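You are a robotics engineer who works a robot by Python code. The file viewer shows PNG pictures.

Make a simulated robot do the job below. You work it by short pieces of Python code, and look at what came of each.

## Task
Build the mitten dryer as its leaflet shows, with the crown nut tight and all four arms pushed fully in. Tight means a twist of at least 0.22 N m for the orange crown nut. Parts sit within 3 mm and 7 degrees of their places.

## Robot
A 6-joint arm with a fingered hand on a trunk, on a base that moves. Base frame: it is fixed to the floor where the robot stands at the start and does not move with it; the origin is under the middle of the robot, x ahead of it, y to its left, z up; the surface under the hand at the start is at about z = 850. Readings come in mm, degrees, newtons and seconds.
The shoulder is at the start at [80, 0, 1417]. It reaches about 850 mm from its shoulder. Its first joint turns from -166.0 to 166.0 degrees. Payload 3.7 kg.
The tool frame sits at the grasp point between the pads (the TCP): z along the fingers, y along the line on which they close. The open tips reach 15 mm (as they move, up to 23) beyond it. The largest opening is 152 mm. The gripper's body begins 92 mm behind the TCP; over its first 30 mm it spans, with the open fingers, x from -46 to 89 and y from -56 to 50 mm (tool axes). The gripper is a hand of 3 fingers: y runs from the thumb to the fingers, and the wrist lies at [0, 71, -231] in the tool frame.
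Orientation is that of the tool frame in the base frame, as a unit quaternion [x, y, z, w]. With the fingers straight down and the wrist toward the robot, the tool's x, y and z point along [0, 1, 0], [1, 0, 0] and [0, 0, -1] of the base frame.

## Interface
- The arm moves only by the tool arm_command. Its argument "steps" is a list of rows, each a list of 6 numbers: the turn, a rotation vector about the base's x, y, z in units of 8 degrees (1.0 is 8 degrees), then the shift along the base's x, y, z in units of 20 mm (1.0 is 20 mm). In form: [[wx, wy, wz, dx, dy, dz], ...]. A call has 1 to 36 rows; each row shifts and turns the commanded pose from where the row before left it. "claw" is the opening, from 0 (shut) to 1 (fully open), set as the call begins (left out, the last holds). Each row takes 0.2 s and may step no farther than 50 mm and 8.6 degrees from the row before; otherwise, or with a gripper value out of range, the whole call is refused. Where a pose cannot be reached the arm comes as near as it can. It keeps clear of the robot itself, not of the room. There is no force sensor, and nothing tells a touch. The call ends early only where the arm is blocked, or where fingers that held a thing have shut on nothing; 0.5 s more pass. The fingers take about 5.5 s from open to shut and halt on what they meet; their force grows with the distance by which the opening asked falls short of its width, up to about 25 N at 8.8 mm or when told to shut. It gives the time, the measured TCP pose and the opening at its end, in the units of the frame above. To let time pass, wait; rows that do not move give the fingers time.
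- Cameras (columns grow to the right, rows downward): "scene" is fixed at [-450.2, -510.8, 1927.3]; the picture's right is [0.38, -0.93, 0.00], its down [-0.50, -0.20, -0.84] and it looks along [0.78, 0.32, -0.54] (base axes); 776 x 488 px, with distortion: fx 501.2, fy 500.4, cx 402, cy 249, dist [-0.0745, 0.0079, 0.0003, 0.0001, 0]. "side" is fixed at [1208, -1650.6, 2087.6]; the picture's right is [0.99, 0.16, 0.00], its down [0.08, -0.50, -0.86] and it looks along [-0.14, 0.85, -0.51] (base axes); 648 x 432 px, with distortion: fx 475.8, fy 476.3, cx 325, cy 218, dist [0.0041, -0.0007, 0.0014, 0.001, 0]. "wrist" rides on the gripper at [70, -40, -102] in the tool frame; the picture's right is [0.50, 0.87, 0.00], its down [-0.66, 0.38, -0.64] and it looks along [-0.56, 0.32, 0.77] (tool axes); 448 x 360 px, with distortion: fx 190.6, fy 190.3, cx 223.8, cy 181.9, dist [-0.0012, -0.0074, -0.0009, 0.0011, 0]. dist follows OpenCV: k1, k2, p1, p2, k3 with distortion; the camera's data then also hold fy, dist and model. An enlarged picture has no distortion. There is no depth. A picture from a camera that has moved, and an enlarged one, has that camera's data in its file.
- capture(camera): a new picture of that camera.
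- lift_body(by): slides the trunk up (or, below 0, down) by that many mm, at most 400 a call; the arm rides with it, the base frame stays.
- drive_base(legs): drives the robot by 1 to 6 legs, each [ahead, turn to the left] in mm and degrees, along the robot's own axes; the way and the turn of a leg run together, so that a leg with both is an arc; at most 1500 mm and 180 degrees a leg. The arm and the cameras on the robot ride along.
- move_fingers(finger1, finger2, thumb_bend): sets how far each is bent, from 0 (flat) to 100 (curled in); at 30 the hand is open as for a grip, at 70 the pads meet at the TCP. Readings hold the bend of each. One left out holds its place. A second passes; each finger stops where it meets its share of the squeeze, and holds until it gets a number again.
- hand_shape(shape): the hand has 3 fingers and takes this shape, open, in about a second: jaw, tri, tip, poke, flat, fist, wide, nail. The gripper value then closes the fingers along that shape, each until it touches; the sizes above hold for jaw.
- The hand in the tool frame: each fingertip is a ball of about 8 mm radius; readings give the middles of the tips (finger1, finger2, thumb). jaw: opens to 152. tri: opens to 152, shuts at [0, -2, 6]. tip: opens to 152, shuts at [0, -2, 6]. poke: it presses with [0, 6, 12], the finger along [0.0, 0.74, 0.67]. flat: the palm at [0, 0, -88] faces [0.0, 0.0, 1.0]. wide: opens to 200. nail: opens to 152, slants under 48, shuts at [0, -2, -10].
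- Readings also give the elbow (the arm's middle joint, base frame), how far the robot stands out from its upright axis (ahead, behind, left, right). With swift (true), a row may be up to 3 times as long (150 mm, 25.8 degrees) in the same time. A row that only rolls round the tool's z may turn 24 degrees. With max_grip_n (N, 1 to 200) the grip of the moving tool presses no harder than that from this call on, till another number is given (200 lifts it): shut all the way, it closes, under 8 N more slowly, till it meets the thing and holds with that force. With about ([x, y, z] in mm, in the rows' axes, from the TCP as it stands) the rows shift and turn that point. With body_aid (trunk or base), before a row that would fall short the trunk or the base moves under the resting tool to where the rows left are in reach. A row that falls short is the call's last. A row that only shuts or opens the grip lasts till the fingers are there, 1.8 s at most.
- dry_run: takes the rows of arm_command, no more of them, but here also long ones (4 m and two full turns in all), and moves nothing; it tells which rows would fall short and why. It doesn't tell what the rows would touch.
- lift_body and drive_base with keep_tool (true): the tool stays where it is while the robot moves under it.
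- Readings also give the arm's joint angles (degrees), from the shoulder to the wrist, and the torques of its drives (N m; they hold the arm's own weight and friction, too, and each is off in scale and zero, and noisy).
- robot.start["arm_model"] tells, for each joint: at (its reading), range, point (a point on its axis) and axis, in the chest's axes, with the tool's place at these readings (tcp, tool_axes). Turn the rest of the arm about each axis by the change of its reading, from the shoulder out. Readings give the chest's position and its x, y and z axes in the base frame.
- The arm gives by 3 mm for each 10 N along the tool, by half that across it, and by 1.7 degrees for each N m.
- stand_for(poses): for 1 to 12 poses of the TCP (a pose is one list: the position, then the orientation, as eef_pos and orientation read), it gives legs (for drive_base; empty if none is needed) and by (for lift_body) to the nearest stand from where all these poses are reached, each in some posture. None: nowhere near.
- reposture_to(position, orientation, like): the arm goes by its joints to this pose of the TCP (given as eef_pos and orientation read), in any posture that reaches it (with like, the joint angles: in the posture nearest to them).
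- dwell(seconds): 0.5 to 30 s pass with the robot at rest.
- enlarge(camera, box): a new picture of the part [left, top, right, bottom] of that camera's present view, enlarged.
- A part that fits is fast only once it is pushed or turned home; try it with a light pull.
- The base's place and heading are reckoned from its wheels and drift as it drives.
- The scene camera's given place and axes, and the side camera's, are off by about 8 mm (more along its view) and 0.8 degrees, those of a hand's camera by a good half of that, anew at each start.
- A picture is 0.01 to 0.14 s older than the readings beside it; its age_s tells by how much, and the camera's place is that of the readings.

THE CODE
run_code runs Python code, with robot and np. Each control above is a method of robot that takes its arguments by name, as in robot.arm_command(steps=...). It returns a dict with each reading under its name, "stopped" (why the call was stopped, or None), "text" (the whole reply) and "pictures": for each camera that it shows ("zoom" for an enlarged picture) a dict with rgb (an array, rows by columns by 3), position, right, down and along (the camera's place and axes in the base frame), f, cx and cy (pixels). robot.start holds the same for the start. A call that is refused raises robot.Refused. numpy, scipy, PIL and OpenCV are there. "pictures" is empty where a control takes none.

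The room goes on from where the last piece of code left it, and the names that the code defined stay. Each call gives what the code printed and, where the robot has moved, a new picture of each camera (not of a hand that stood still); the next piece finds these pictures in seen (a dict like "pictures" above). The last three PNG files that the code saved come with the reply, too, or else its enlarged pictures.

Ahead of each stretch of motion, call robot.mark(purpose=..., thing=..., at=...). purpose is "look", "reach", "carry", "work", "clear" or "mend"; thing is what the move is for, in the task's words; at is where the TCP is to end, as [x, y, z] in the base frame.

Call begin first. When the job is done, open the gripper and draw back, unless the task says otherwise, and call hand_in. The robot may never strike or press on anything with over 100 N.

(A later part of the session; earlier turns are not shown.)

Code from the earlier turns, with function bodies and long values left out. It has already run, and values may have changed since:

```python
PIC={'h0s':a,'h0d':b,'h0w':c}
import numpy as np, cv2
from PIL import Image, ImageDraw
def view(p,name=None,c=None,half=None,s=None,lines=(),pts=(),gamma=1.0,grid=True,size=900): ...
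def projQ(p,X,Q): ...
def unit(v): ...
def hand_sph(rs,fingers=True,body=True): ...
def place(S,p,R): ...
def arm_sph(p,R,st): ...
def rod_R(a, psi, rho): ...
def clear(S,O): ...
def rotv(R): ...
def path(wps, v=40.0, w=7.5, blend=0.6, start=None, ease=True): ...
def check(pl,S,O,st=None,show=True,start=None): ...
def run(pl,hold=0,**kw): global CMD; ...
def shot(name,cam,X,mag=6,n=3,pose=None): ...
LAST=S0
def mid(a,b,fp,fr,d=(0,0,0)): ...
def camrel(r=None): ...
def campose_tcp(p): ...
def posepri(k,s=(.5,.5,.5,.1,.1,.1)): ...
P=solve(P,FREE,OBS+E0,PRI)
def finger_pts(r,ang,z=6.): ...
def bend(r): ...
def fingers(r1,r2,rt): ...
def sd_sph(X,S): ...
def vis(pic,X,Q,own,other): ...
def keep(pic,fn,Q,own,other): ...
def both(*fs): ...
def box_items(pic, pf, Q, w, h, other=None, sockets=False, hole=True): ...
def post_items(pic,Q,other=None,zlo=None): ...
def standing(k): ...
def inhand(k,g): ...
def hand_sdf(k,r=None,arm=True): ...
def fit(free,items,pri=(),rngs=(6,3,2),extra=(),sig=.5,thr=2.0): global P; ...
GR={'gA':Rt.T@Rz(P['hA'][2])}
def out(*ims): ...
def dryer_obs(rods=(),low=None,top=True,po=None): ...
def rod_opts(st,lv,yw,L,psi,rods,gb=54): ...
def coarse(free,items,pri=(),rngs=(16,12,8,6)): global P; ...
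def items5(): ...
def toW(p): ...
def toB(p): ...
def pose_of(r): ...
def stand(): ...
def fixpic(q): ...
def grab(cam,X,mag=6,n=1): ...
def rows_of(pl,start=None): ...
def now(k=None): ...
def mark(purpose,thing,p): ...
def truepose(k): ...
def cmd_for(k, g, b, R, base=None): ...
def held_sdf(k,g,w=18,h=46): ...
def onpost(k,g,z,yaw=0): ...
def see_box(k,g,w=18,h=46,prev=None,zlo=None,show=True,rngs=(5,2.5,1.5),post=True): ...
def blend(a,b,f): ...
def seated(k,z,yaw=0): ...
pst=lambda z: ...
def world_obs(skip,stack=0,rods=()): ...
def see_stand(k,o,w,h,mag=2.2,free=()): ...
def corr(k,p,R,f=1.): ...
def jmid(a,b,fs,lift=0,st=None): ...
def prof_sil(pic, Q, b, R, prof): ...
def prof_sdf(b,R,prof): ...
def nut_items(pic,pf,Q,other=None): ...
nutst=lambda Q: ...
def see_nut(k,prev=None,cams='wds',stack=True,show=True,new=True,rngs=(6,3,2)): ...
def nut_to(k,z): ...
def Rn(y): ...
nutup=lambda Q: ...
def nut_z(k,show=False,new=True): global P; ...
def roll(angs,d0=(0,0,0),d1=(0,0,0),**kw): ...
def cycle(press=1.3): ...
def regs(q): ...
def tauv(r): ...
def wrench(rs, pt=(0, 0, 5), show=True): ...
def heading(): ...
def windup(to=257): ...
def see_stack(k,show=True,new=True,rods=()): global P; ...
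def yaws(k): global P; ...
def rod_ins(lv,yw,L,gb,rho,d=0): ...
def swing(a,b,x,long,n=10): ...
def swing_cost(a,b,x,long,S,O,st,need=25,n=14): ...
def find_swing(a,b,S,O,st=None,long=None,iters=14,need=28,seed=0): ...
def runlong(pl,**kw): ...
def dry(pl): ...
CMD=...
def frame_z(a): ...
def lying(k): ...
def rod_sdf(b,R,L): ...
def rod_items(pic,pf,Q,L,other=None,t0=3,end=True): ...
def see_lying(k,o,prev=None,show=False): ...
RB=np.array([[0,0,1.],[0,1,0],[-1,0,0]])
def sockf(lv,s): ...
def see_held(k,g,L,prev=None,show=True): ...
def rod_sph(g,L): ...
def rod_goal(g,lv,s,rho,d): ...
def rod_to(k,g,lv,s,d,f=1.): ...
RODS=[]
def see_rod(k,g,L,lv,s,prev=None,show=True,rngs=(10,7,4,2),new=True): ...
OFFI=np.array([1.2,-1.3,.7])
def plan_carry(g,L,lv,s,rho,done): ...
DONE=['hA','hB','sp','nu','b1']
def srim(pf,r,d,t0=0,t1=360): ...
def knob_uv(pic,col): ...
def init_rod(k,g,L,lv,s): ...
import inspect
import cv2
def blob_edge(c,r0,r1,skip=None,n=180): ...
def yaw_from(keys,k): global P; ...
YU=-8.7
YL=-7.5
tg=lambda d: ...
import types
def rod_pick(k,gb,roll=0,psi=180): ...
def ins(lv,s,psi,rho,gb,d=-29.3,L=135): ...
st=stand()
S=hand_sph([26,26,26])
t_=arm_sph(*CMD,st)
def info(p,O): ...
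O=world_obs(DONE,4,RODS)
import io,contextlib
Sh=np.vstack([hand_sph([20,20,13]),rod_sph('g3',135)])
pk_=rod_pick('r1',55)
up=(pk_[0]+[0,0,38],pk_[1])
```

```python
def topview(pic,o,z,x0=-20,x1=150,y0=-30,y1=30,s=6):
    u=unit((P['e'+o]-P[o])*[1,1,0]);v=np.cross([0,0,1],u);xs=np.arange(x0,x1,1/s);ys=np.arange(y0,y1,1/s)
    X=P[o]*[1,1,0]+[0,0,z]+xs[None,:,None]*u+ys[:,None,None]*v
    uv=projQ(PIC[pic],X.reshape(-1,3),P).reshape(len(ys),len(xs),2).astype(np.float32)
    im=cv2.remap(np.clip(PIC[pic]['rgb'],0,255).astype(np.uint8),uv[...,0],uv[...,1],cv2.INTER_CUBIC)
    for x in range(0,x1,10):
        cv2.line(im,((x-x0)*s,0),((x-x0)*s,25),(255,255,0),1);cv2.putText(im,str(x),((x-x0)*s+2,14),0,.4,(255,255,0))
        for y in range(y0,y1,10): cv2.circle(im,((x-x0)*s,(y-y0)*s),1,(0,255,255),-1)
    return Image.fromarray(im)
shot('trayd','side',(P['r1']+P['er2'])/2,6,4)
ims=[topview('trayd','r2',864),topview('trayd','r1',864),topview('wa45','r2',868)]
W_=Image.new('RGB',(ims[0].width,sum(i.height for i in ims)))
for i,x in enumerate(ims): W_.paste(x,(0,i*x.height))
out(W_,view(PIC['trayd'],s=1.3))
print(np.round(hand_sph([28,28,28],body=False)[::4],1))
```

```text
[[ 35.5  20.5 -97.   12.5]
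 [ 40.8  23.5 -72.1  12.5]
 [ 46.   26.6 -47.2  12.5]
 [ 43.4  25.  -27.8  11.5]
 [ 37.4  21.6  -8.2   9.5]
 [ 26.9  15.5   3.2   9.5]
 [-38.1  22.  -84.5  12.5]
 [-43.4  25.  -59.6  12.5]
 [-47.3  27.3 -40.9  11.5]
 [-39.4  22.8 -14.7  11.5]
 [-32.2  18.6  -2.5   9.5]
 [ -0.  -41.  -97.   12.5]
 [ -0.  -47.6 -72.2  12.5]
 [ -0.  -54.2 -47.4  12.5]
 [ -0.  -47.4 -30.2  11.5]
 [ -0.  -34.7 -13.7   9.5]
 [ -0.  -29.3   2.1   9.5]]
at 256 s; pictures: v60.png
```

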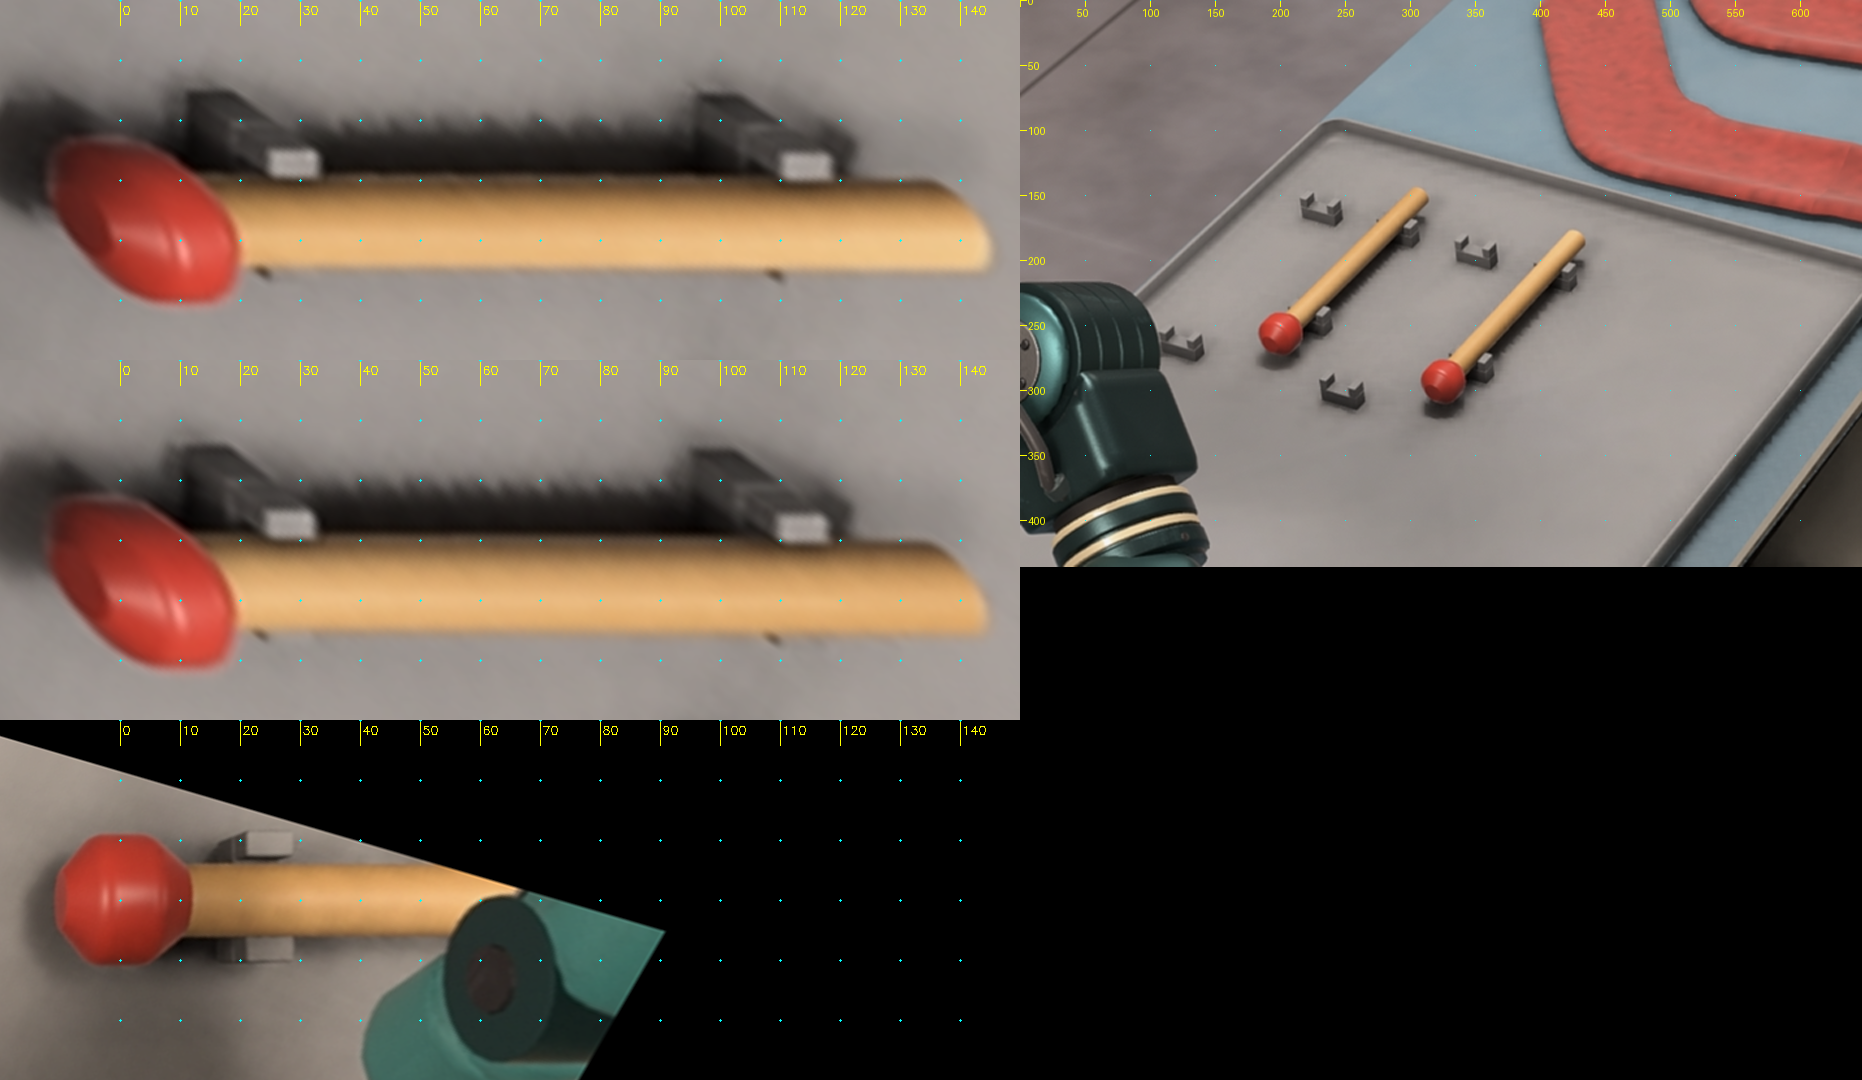

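```python
O=world_obs(DONE,4,RODS);S=hand_sph([28,28,28])
pk=rod_pick('r2',63.5);pre=(pk[0]+[0,0,40]-[3.5,.8,3.3],pk[1])
back=(CMD[0]-CMD[1][:,2]*35+CMD[1][:,1]*6,CMD[1])
W=find_swing(back,pre,S,O,iters=20)
pl=path([(*back,16)]+W,v=42,w=8.4,blend=.5);print(len(pl))
print([clear(place(S,*x),O) for x in pl]);check(pl,S,O,show=False);dry(pl)
print(np.round([x[0] for x in pl[::2]]))
```

```text
long True cost 45.1 [-2.  6. 14. -6. 15.  5.  0.  4.  1.  2.  1.  5.]
36
[(1.0, 'rod352'), (10.7, 'rod352'), (23.5, 'rod352'), (28.3, 'h1'), (34.7, 'h1'), (42.7, 'h1'), (48.9, 'h1'), (54.2, 'h1'), (60.4, 'h1'), (68.2, 'h1'), (63.8, 'top'), (52.2, 'top'), (42.3, 'top'), (34.2, 'top'), (27.6, 'top'), (23.1, 'top'), (20.4, 'top'), (19.7, 'top'), (21.0, 'top'), (24.2, 'top'), (29.2, 'top'), (36.0, 'top'), (44.1, 'top'), (53.5, 'top'), (63.9, 'top'), (68.6, 'top'), (65.5, 'top'), (62.6, 'top'), (55.3, 'r2'), (44.2, 'r2'), (34.5, 'r2'), (27.4, 'r2'), (24.6, 'r2'), (26.7, 'r2'), (27.2, 'r2'), (26.8, 'r2')]
rows 36 min margin 37 hand (-0.4, 'rod352') arm (71.9, 'top') max dq 11
every row is in reach
[[ 636. -702. 1001.]
 [ 631. -674. 1010.]
 [ 630. -645. 1008.]
 [ 630. -617. 1006.]
 [ 630. -587. 1003.]
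 [ 630. -558.  999.]
 [ 630. -528.  996.]
 [ 630. -498.  991.]
 [ 629. -467.  986.]
 [ 629. -436.  980.]
 [ 629. -404.  974.]
 [ 629. -371.  966.]
 [ 630. -337.  958.]
 [ 630. -302.  950.]
 [ 630. -266.  940.]
 [ 631. -231.  931.]
 [ 632. -194.  922.]
 [ 632. -160.  913.]]
at 256 s; pictures: scene, wrist, side
```

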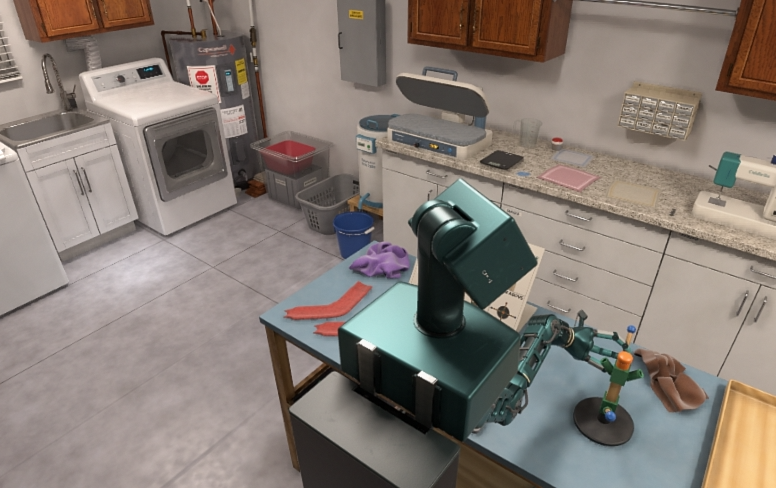

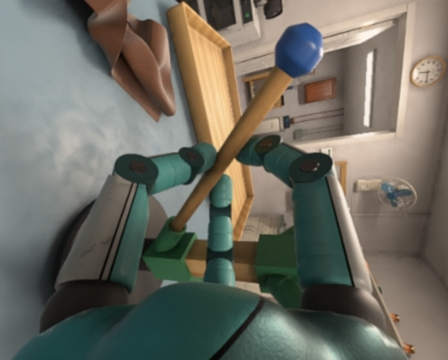

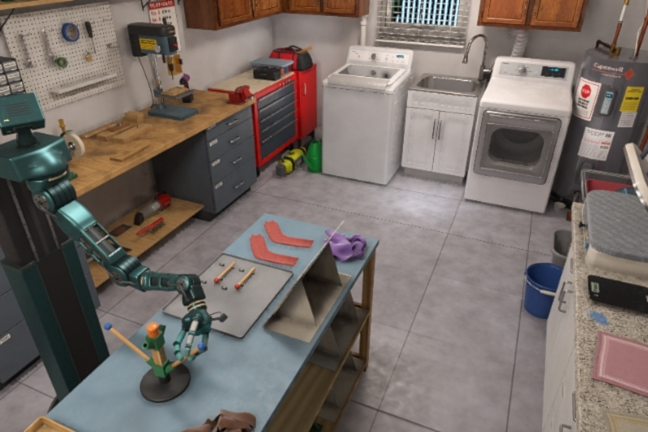

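```python
n=len(pl);pl=[(p+[0,0,22*np.sin(np.pi*max(i-3,0)/(n-4))**2],R) for i,(p,R) in enumerate(pl)]
check(pl[3:],S,O,show=False,start=pl[2]);assert dry(pl)
mark('clear','second blue arm',CMD[0])
r=run([CMD],claw=0.26)
assert r['stopped'] is None
mark('reach','first red arm',pk[0])
r=run(pl)
see_lying('51','r2',show=True)
```

```text
rows 33 min margin 37 hand (25.5, 'h1') arm (72.4, 'top') max dq 11
every row is in reach
t 256.7 stopped None | pos [ 637.33 -707.87 1000.5 ] err [-0.24 -0.69  1.15] rot err [-0.75 -0.12  0.21] | w 40.5 bend [59.0, 59.0, 60.0] tips [[25.6, 15.1, 6.0], [-26.6, 15.0, 6.6], [0.3, -27.8, 6.2]] 
   q [-2.3, 37.1, 0.0, 64.3, -34.2, -58.8, 104.8] tau [0.19, 15.92, 0.94, 3.93, -0.41, 0.66, -0.08] chest [-2.9, -372.3, 1329.8] [-2.4, -371.9, -15.1]
t 264.4 stopped None | pos [ 633.46 -152.58  913.3 ] err [0.88 0.49 2.17] rot err [-0.6   0.4  -0.08] | w 40.3 bend [59.0, 59.0, 59.0] tips [[25.1, 14.3, 6.3], [-25.3, 13.8, 5.9], [0.3, -27.8, 6.2]] 
   q [-42.8, 50.9, 0.0, 47.0, -27.9, -69.1, -134.7] tau [0.38, 17.11, 1.41, 3.77, -0.3, 0.49, 0.03] chest [-3.0, -372.4, 1329.8] [-2.4, -371.9, -15.1]
cam tcp [ 635.72 -153.92  912.76] - cmd [ 3.14 -0.85  1.63] [-0.73  0.37 -0.09]
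rms 0.48 n 226
  e_51 [ 2.48  1.24  1.36  0.05 -0.02 -0.1 ] +- [0.1  0.13 0.2  0.1  0.1  0.04]
true-cmd [5.62 0.4  2.99] [-0.68  0.35 -0.2 ]
rod in tool [-0.6  -0.78 46.29] dir [-1.    0.   -0.01] from knob 63.629050323574056
at 264 s; pictures: scene, wrist, side, v61.png
```

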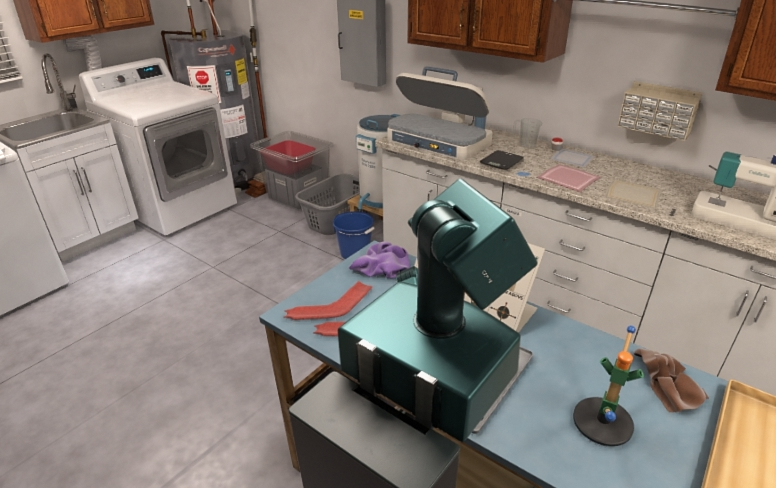

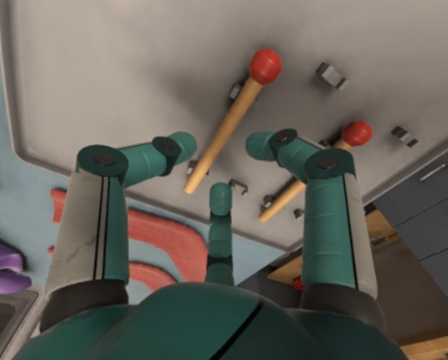

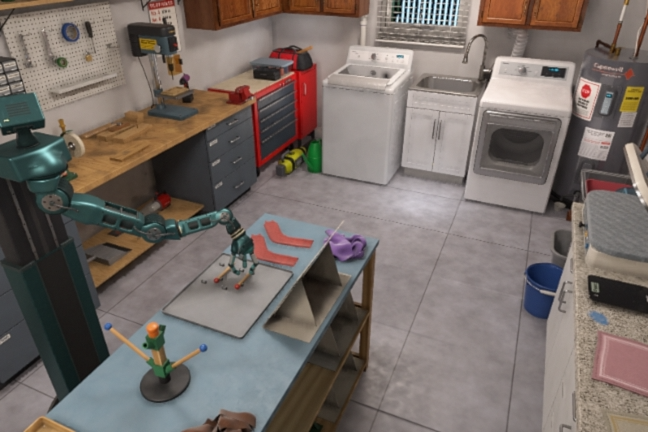

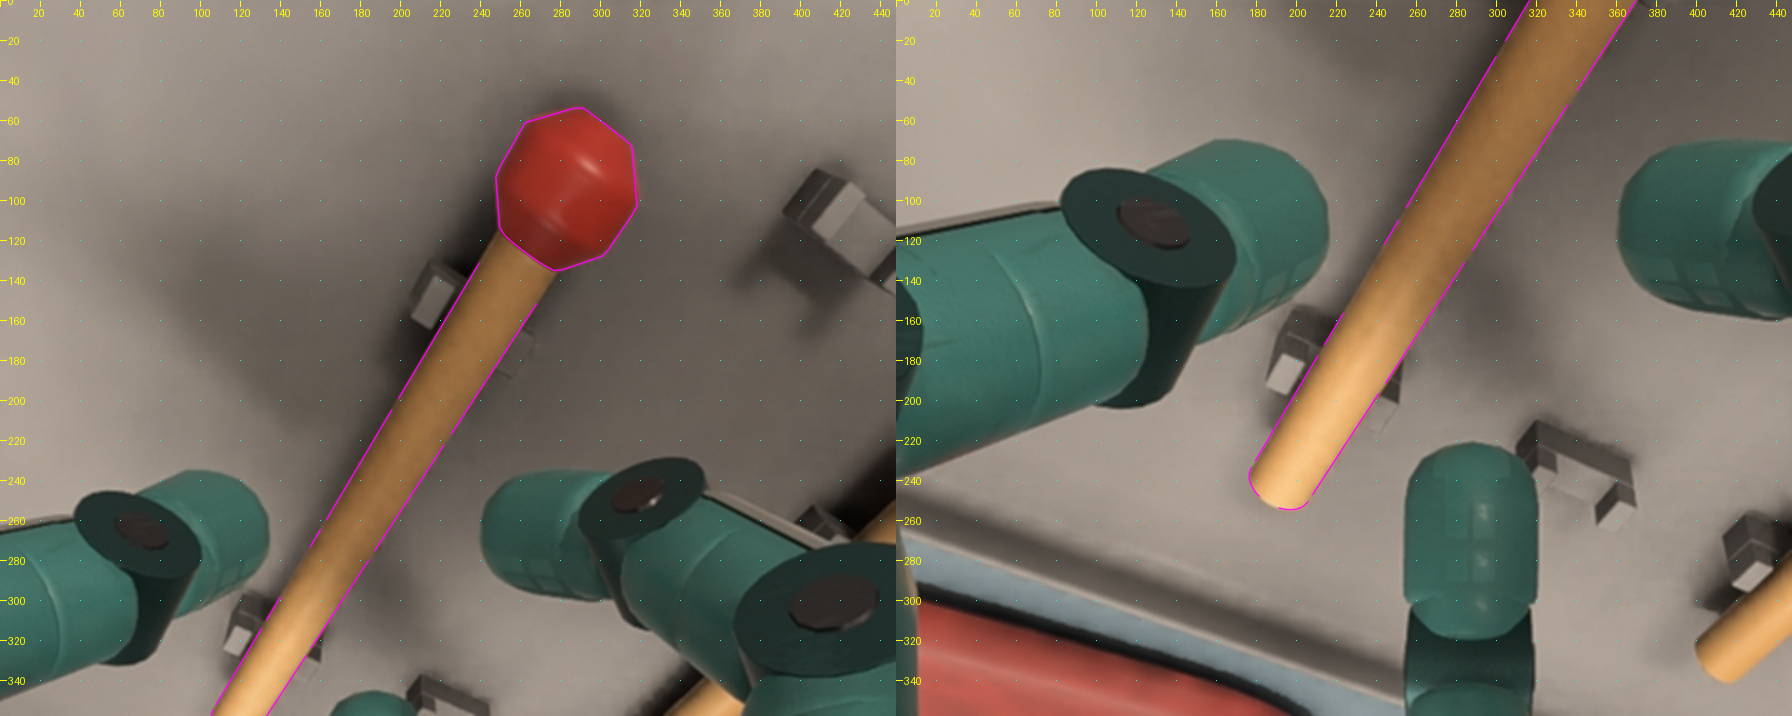

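```python
tgt=corr('51',*pk);tgt=(tgt[0]+[1.2,1.0,1.2],tgt[1])
r=run(path([tgt],v=10))
c_=see_lying('52','r2','51',show=True)
```

```text
t 265.9 stopped None | pos [ 633.86 -151.08  874.  ] err [2.2  0.59 1.36] rot err [-0.37  0.48 -0.3 ] | w 40.3 bend [59.0, 59.0, 59.0] tips [[25.1, 14.3, 6.3], [-25.3, 13.8, 5.9], [0.3, -27.8, 6.2]] 
   q [-42.7, 51.2, 0.0, 38.3, -29.3, -61.3, -129.9] tau [-0.66, 17.9, 0.28, 3.44, -0.29, 0.5, -0.07] chest [-2.7, -372.1, 1329.8] [-2.4, -371.9, -15.1]
cam tcp [ 635.01 -151.82  874.37] - cmd [ 3.35 -0.16  1.73] [-0.44  0.53 -0.26]
rms 0.52 n 217
  e_52 [ 2.06  0.35  0.92  0.1  -0.02 -0.19] +- [0.05 0.06 0.16 0.11 0.1  0.05]
true-cmd [5.41 0.19 2.65] [-0.33  0.5  -0.45]
rod in tool [-0.   -2.07  7.45] dir [-1.    0.01  0.  ] from knob 64.5153760352505
at 266 s; pictures: scene, wrist, side, v62.png
```

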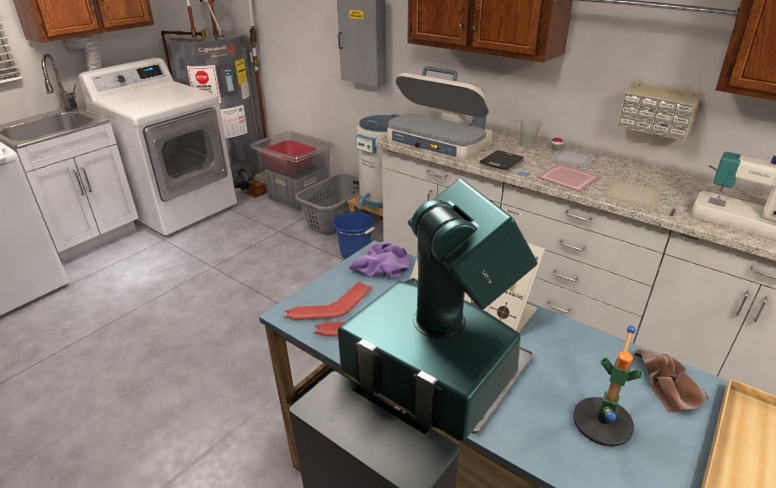

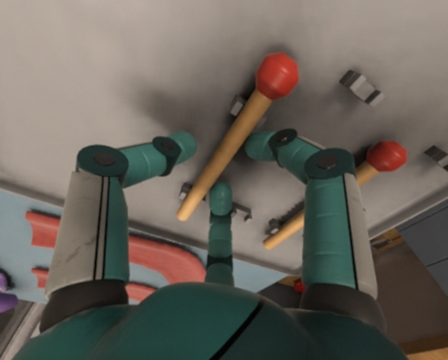

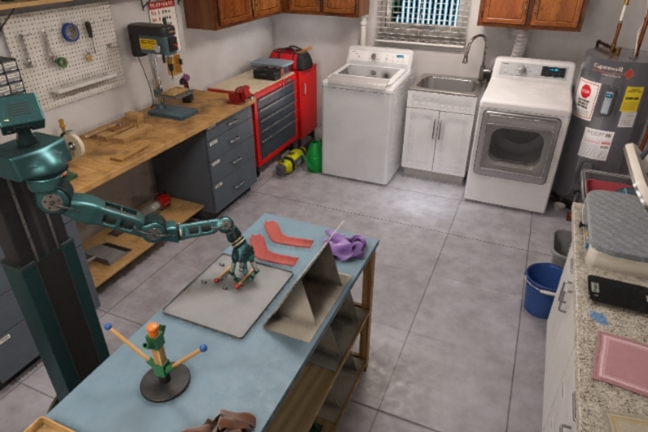

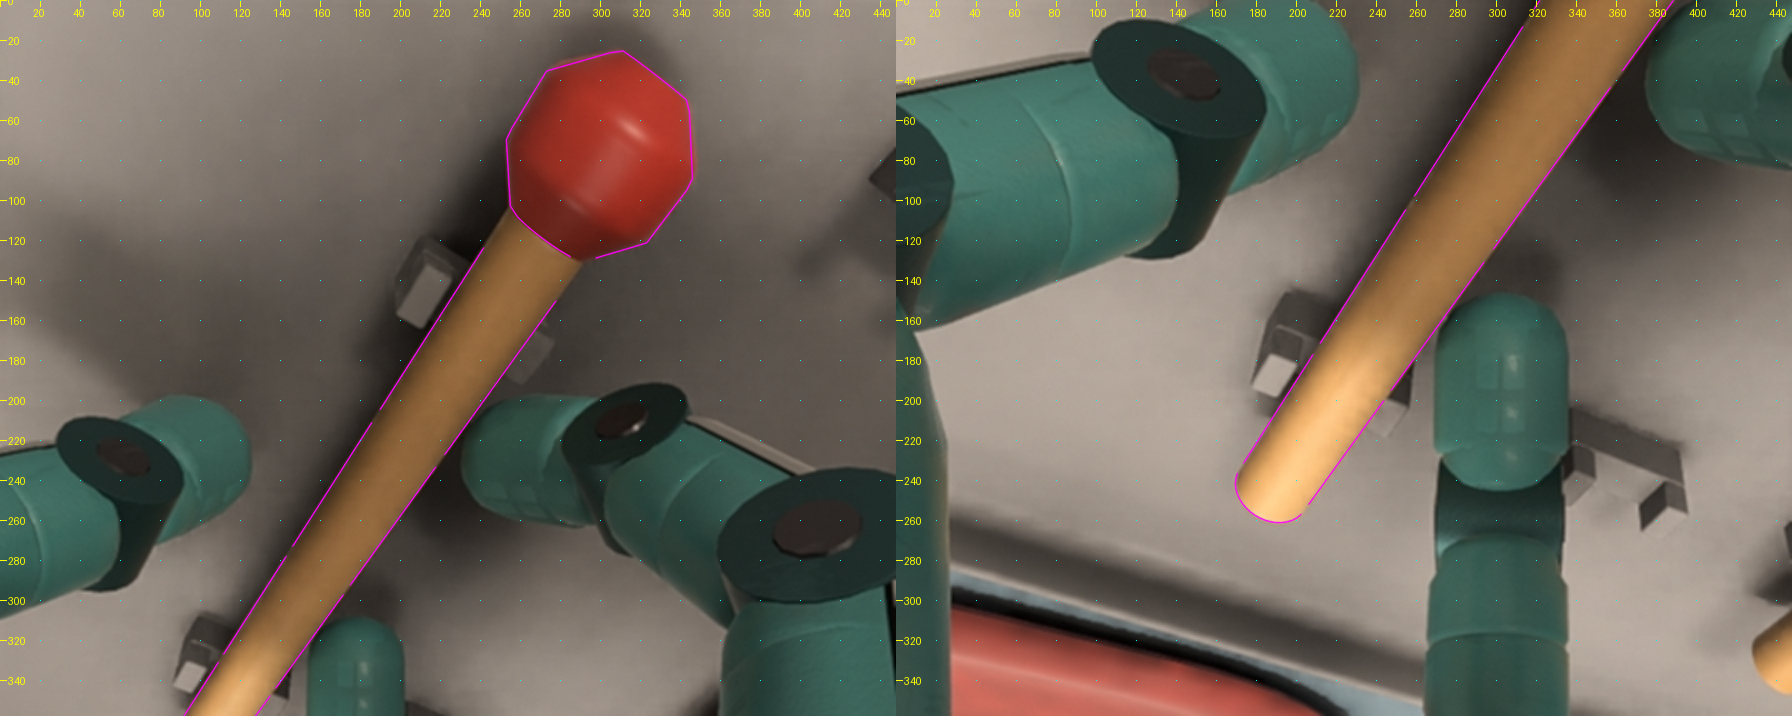

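```python
r=fingers(17,17,9.5)
GR['g3']=RB;P['g3']=np.array([-(135-64.5),-1.8,6.5,0,0,0.])
see_held('53','g3',135,'52')
DONE.append('r2')
O=world_obs(DONE,4,RODS)
for rho in (-100,-108,-116,-124):
    g_=rod_goal('g3',1,1,rho,-30);print(rho,[{n:clear(place(hand_sph(q),*g_),{n:v})[0] for n,v in O.items() if n.startswith(('rod1','h1','nut'))} for q in ([20,20,13],[26,26,26])],arm_sph(*g_,stand())[:2])
def plan_carry(g,L,lv,s,rho,done,long=None,d0=42,iters=20,seed=0):
    O=world_obs(done,4,RODS);S=np.vstack([hand_sph([20,20,13]),rod_sph(g,L)]);up=(CMD[0]+[0,0,38],CMD[1])
    f=lambda d:(rod_goal(g,lv,s,rho,d)[0]-OFFI,rod_goal(g,lv,s,rho,d)[1])
    W=find_swing(up,f(d0),S,O,long=long,iters=iters,seed=seed);pl=path([(*up,14)]+W+[(*f(8),14)],v=42,w=8.4,blend=.5);check(pl[3:],S,O,show=True,start=pl[2]);return pl,f(-29)[0]
pl,fin=plan_carry('g3',135,1,1,-112,DONE,True,32);print(len(pl),fin);dry(pl)
```

```text
t 267.3 stopped None | pos [ 634.15 -150.58  874.3 ] err [2.5  1.09 1.66] rot err [-0.3   0.39 -0.3 ] | w 12.6 bend [64.0, 64.0, 69.0] tips [[17.4, 10.3, 6.2], [-15.6, 9.2, 7.4], [0.3, -13.3, 6.6]] 
   q [-42.7, 51.2, 0.0, 38.4, -29.4, -61.3, -129.9] tau [-0.33, 16.77, 0.9, 3.87, -0.12, 0.37, -0.06] chest [-2.6, -372.2, 1329.8] [-2.4, -371.9, -15.1]
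cam tcp [ 635.32 -151.35  874.7 ] - cmd [3.66 0.32 2.06] [-0.39  0.44 -0.23]
rms 0.49 n 139
  g3 [-69.53  -2.09   8.09  -0.     1.12  -0.09] +- [0.08 0.06 0.13 0.01 0.21 0.07]
rod at grip [ 0.   -2.2   6.73]
-100 [{'h1': 4.9, 'nut': 14.7, 'rod172': 37.2}, {'h1': 4.8, 'nut': 10.2, 'rod172': 37.2}] (np.float64(30.40551437746663), array([ 29.68,   7.07,   0.  , 116.59,  53.99, -78.  ,   3.44]))
-108 [{'h1': 4.8, 'nut': 17.4, 'rod172': 47.5}, {'h1': 4.7, 'nut': 13.3, 'rod172': 47.5}] (np.float64(30.994760626762456), array([ 26.11,   2.96,   0.  , 116.01,  52.54, -64.75,   1.58]))
-116 [{'h1': 4.7, 'nut': 20.1, 'rod172': 56.4}, {'h1': 4.6, 'nut': 16.3, 'rod172': 55.5}] (np.float64(33.13374838777105), array([ 21.72,   0.02,   0.  , 113.87,  51.61, -50.53,  -0.2 ]))
-124 [{'h1': 4.7, 'nut': 22.8, 'rod172': 61.7}, {'h1': 4.6, 'nut': 19.3, 'rod172': 59.7}] (np.float64(36.75197309618768), array([ 16.76,  -1.51,   0.  , 110.25,  51.42, -35.71,  -2.06]))
long True cost 38.3 [ 1. -3.  1.  0.  0.  1.  0.  4. -2. -1.  0.  2.]
[ 630. -161.  915.] margin 37 [ -41.   47.   57.  -24.  -72. -135.] (33.7, 'top') (201.8, 'top')
[ 627. -177.  924.] margin 38 [ -37.   43.   65.  -18.  -76. -134.] (39.2, 'top') (186.0, 'top')
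[ 623. -194.  932.] margin 36 [ -33.   40.   72.  -12.  -79. -132.] (41.1, 'top') (173.1, 'top')
[ 620. -211.  941.] margin 34 [ -29.   38.   78.   -7.  -81. -129.] (43.2, 'top') (162.2, 'top')
[ 617. -228.  949.] margin 32 [ -24.   35.   83.   -1.  -83. -126.] (46.0, 'top') (152.8, 'top')
[ 614. -245.  958.] margin 31 [ -20.   33.   87.    4.  -84. -122.] (49.6, 'top') (144.4, 'top')
[ 611. -262.  966.] margin 30 [ -16.   31.   90.   10.  -85. -119.] (54.1, 'top') (136.6, 'top')
[ 608. -279.  975.] margin 30 [ -12.   29.   92.   15.  -85. -114.] (59.6, 'top') (129.3, 'top')
[ 605. -295.  983.] margin 30 [  -8.   27.   94.   20.  -85. -110.] (66.1, 'top') (122.4, 'top')
[ 602. -312.  992.] margin 30 [  -4.   25.   96.   25.  -85. -106.] (73.7, 'top') (116.0, 'top')
[ 599. -329. 1000.] margin 31 [  -0.   23.   97.   29.  -84. -102.] (82.4, 'top') (109.9, 'top')
[ 596. -345. 1009.] margin 32 [  3.  21.  98.  34. -83. -97.] (83.8, 'top') (104.2, 'top')
[ 592. -362. 1017.] margin 33 [  6.  19.  99.  38. -82. -93.] (81.9, 'top') (98.8, 'top')
[ 589. -378. 1026.] margin 34 [  9.  17. 100.  41. -81. -88.] (81.7, 'top') (93.8, 'rod172')
[ 586. -394. 1034.] margin 36 [ 11.  15. 101.  45. -79. -83.] (74.6, 'rod172') (77.6, 'rod172')
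[ 583. -411. 1043.] margin 38 [ 13.  12. 102.  48. -77. -78.] (63.1, 'rod172') (66.1, 'rod172')
[ 580. -427. 1051.] margin 40 [ 15.  10. 103.  51. -75. -72.] (56.6, 'rod172') (59.6, 'rod172')
[ 577. -443. 1060.] margin 42 [ 16.   8. 105.  53. -73. -66.] (54.8, 'rod172') (57.8, 'rod172')
[ 574. -459. 1068.] margin 40 [ 17.   7. 107.  54. -71. -59.] (55.1, 'rod172') (60.0, 'rod172')
[ 571. -476. 1076.] margin 38 [ 18.   5. 109.  55. -69. -52.] (58.4, 'rod172') (65.1, 'rod172')
[ 567. -492. 1084.] margin 36 [ 18.   3. 111.  56. -67. -44.] (64.3, 'rod172') (72.0, 'top')
[ 564. -508. 1092.] margin 34 [ 19.   2. 113.  55. -64. -36.] (71.3, 'rod172') (70.9, 'top')
[ 560. -524. 1101.] margin 31 [ 18.   1. 116.  54. -62. -26.] (67.8, 'h1') (70.1, 'top')
[ 557. -540. 1109.] margin 28 [ 18.   0. 119.  51. -61. -15.] (53.2, 'h1') (69.6, 'top')
[ 553. -556. 1117.] margin 25 [ 17.  -0. 122.  47. -60.  -4.] (41.1, 'h1') (69.6, 'top')
[ 550. -572. 1124.] margin 23 [ 16.   0. 124.  43. -59.   8.] (32.2, 'h1') (69.8, 'top')
[ 547. -585. 1124.] margin 22 [ 17.   1. 125.  42. -59.  13.] (22.2, 'h1') (70.1, 'top')
[ 546. -594. 1116.] margin 24 [ 19.   1. 123.  44. -59.  11.] (10.1, 'h1') (70.0, 'top')
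[ 546. -598. 1113.] margin 25 [ 19.   1. 122.  45. -59.   9.] (5.0, 'h1') (70.0, 'top')
rows 29 min margin 22 hand (5.0, 'h1') arm (57.8, 'rod172') max dq 12
32 [ 541.84 -623.49 1086.37]
every row is in reach
at 267 s; pictures: scene, wrist, side, v63.png
```

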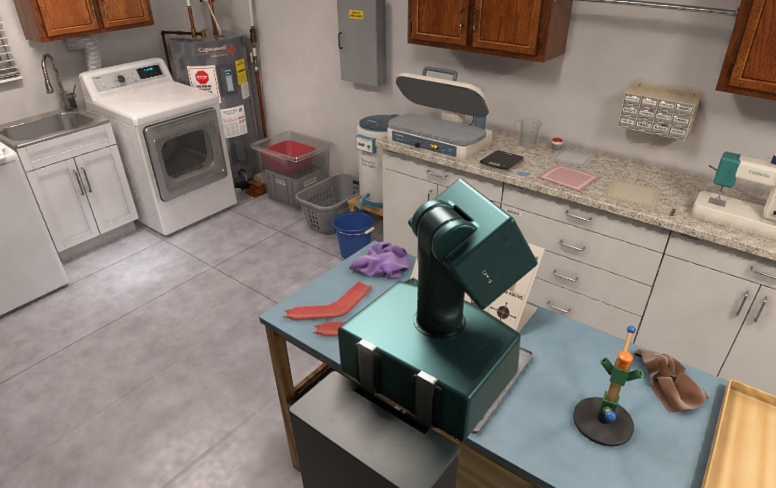

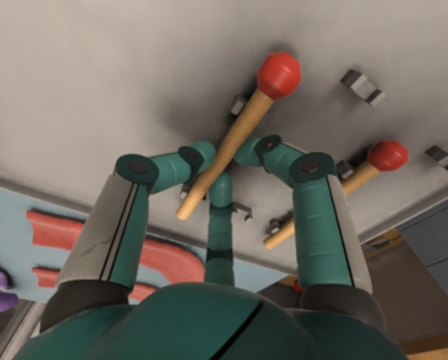

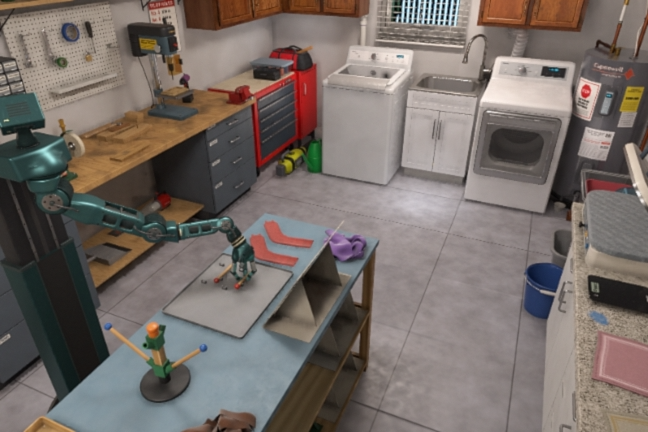

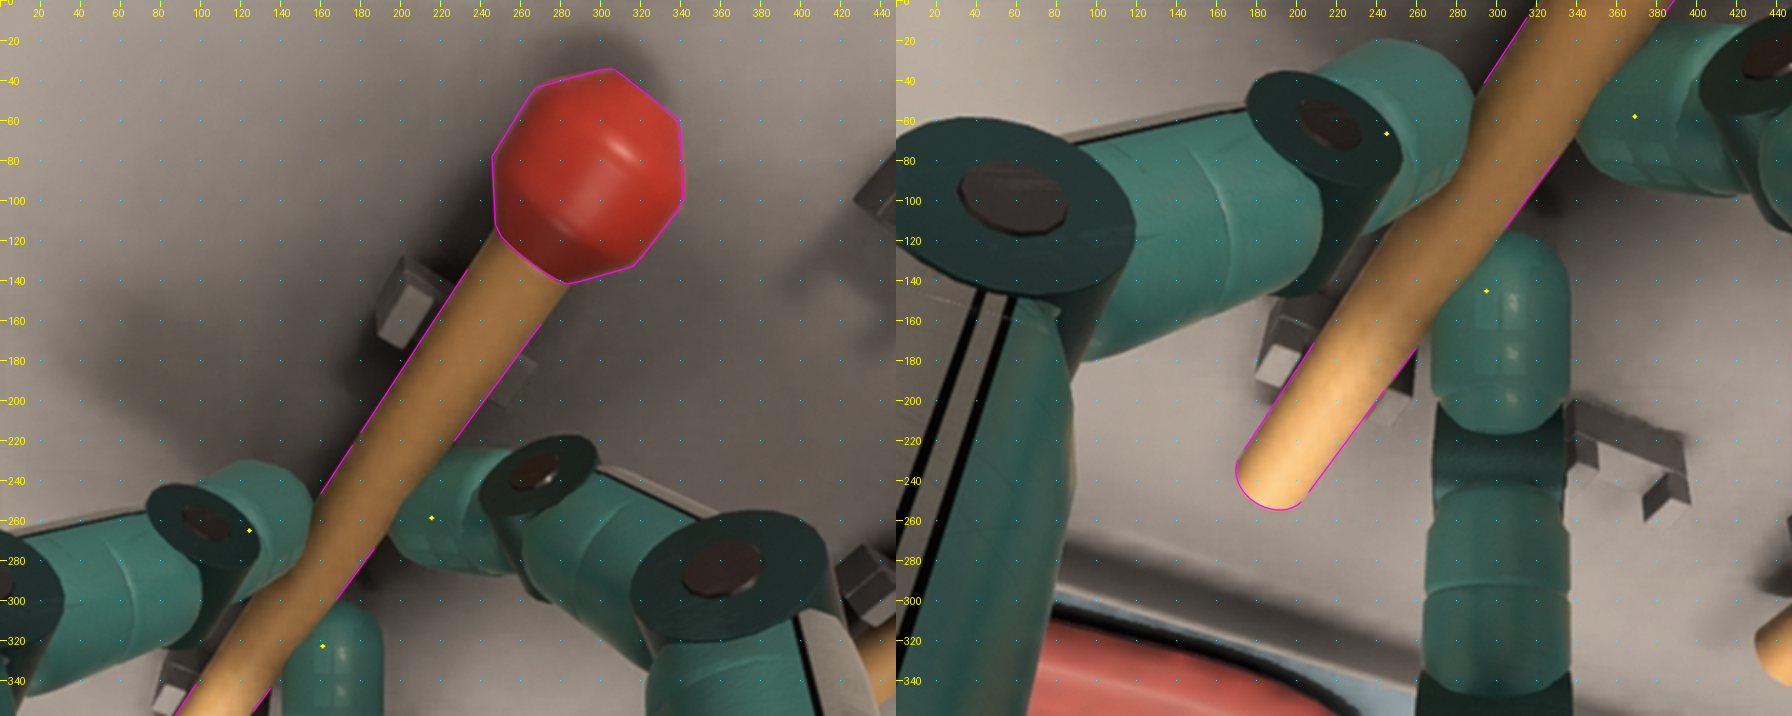

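```python
mark('carry','first red arm',fin)
r=run(pl)
P['e_x']=np.array([-1.2,-1,.5,0,0,0]);see_held('54','g3',135,'x',show=False);see_rod('54','g3',135,1,1,new=False)
```

```text
t 274.1 stopped None | pos [ 546.6  -597.37 1115.3 ] err [1.04 0.22 2.77] rot err [-0.31 -0.79  0.2 ] | w 12.8 bend [64.0, 64.0, 69.0] tips [[17.5, 10.4, 8.3], [-17.5, 10.2, 7.2], [0.3, -13.3, 6.6]] 
   q [19.1, 0.6, 0.0, 121.9, 45.5, -58.0, 8.8] tau [-0.44, 7.01, 1.02, 4.07, 0.86, 1.0, -0.17] chest [-2.9, -372.4, 1329.8] [-2.4, -371.9, -15.1]
cam tcp [ 546.46 -596.73 1114.44] - cmd [0.9  0.86 1.91] [-0.17 -0.77  0.02]
rms 0.79 n 135
  g3 [-69.64  -1.85   6.03  -0.    -1.52  -0.12] +- [0.08 0.07 0.13 0.01 0.24 0.08]
rod at grip [ 0.   -1.99  7.87]
rms 0.5 n 773
  g3 [-69.63  -1.82   6.05  -0.    -1.41  -0.15] +- [0.06 0.05 0.1  0.01 0.1  0.04]
  e_54 [-0.89 -0.77  0.27  0.1   0.09  0.14] +- [0.13 0.13 0.09 0.07 0.1  0.1 ]
  po [ 539.28 -698.96   -6.55] +- [0.04 0.03 0.07]
DEPTH -9.92 off (side,up) [ 2.67 -0.35] angle [-1.58  0.93] true-cmd [0.02 0.09 2.18] at grip [ 0.   -2.    7.76]
force: push 0.2 side -1.5 up 0.8
at 274 s; pictures: scene, wrist, side, v64.png
```

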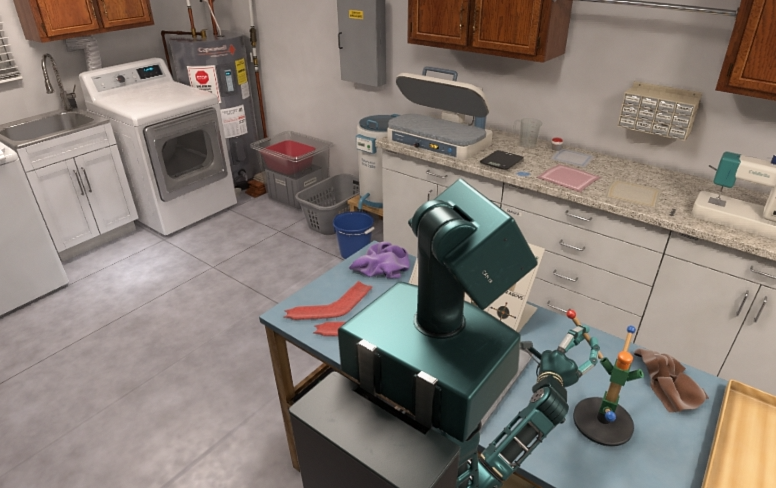

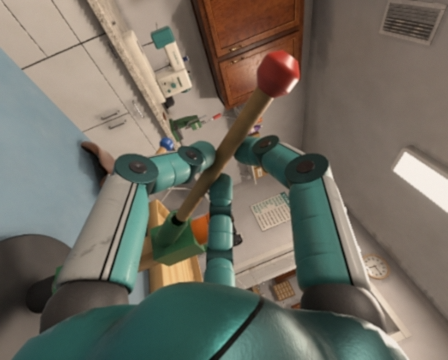

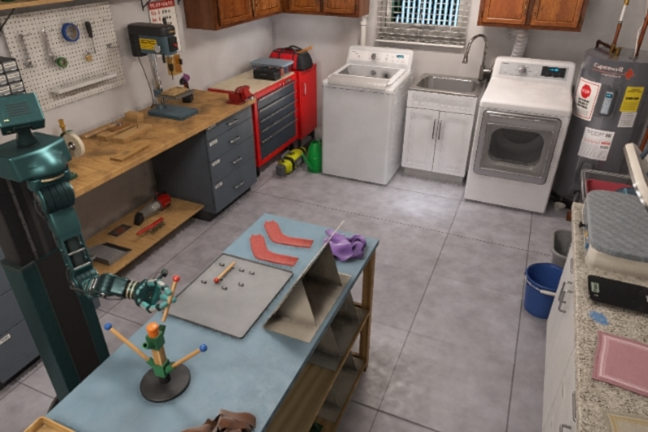

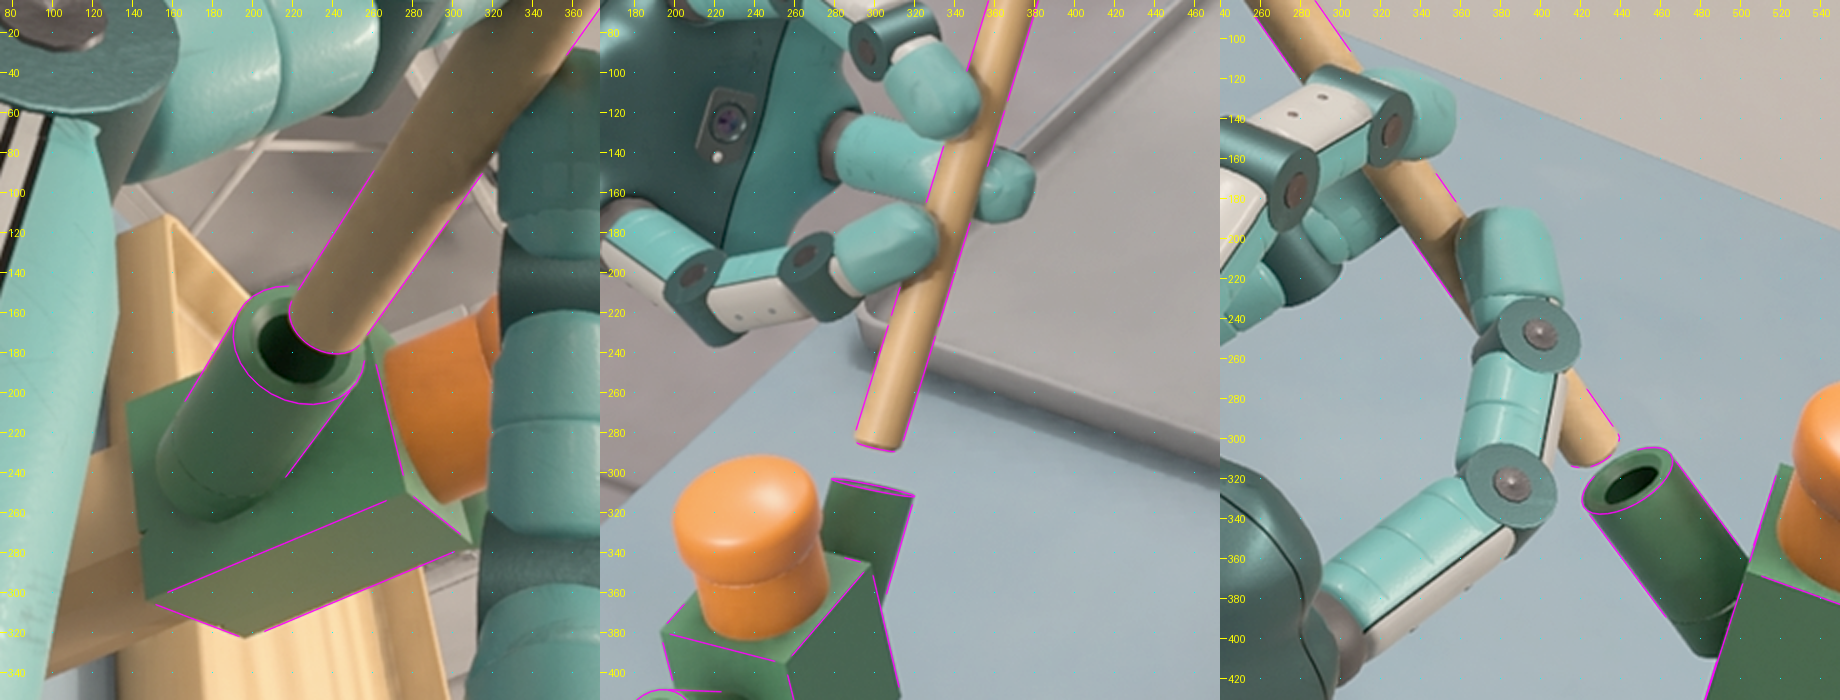

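```python
tg=lambda d:rod_to('54','g3',1,1,d)
mark('work','first red arm',tg(-29.3)[0])
pl=path([(*tg(4),4),(*tg(-6),3)],blend=.3);print(len(pl))
r=run(pl)
see_rod('55','g3',135,1,1,'54')
```

```text
6
t 275.8 stopped None | pos [ 546.72 -607.97 1101.1 ] err [1.97 0.51 0.52] rot err [-0.33 -0.61  0.17] | w 12.8 bend [64.0, 64.0, 69.0] tips [[17.5, 10.4, 8.3], [-17.5, 10.2, 7.2], [0.3, -13.3, 6.6]] 
   q [22.0, 0.7, 0.0, 117.9, 51.2, -57.2, 1.3] tau [-0.53, 6.65, 1.29, 3.81, 0.84, 0.96, -0.2] chest [-2.8, -372.3, 1329.8] [-2.4, -371.9, -15.1]
cam tcp [ 545.93 -607.31 1102.98] - cmd [1.18 1.16 2.4 ] [-0.27 -0.66  0.1 ]
rms 0.51 n 668
  g3 [-69.66  -1.78   6.35  -0.    -1.39  -0.1 ] +- [0.06 0.09 0.2  0.01 0.12 0.05]
  e_55 [-1.62 -1.07  0.07 -0.06  0.05  0.09] +- [0.14 0.16 0.1  0.07 0.11 0.11]
  po [ 539.23 -698.94   -6.57] +- [0.04 0.03 0.07]
DEPTH 5.89 off (side,up) [0.11 0.76] angle [ 0.04 -0.24] true-cmd [-0.43  0.09  2.46] at grip [ 0.   -1.91  8.04]
force: push 0.4 side -1.4 up -0.1
at 276 s; pictures: scene, wrist, side, v65.png
```

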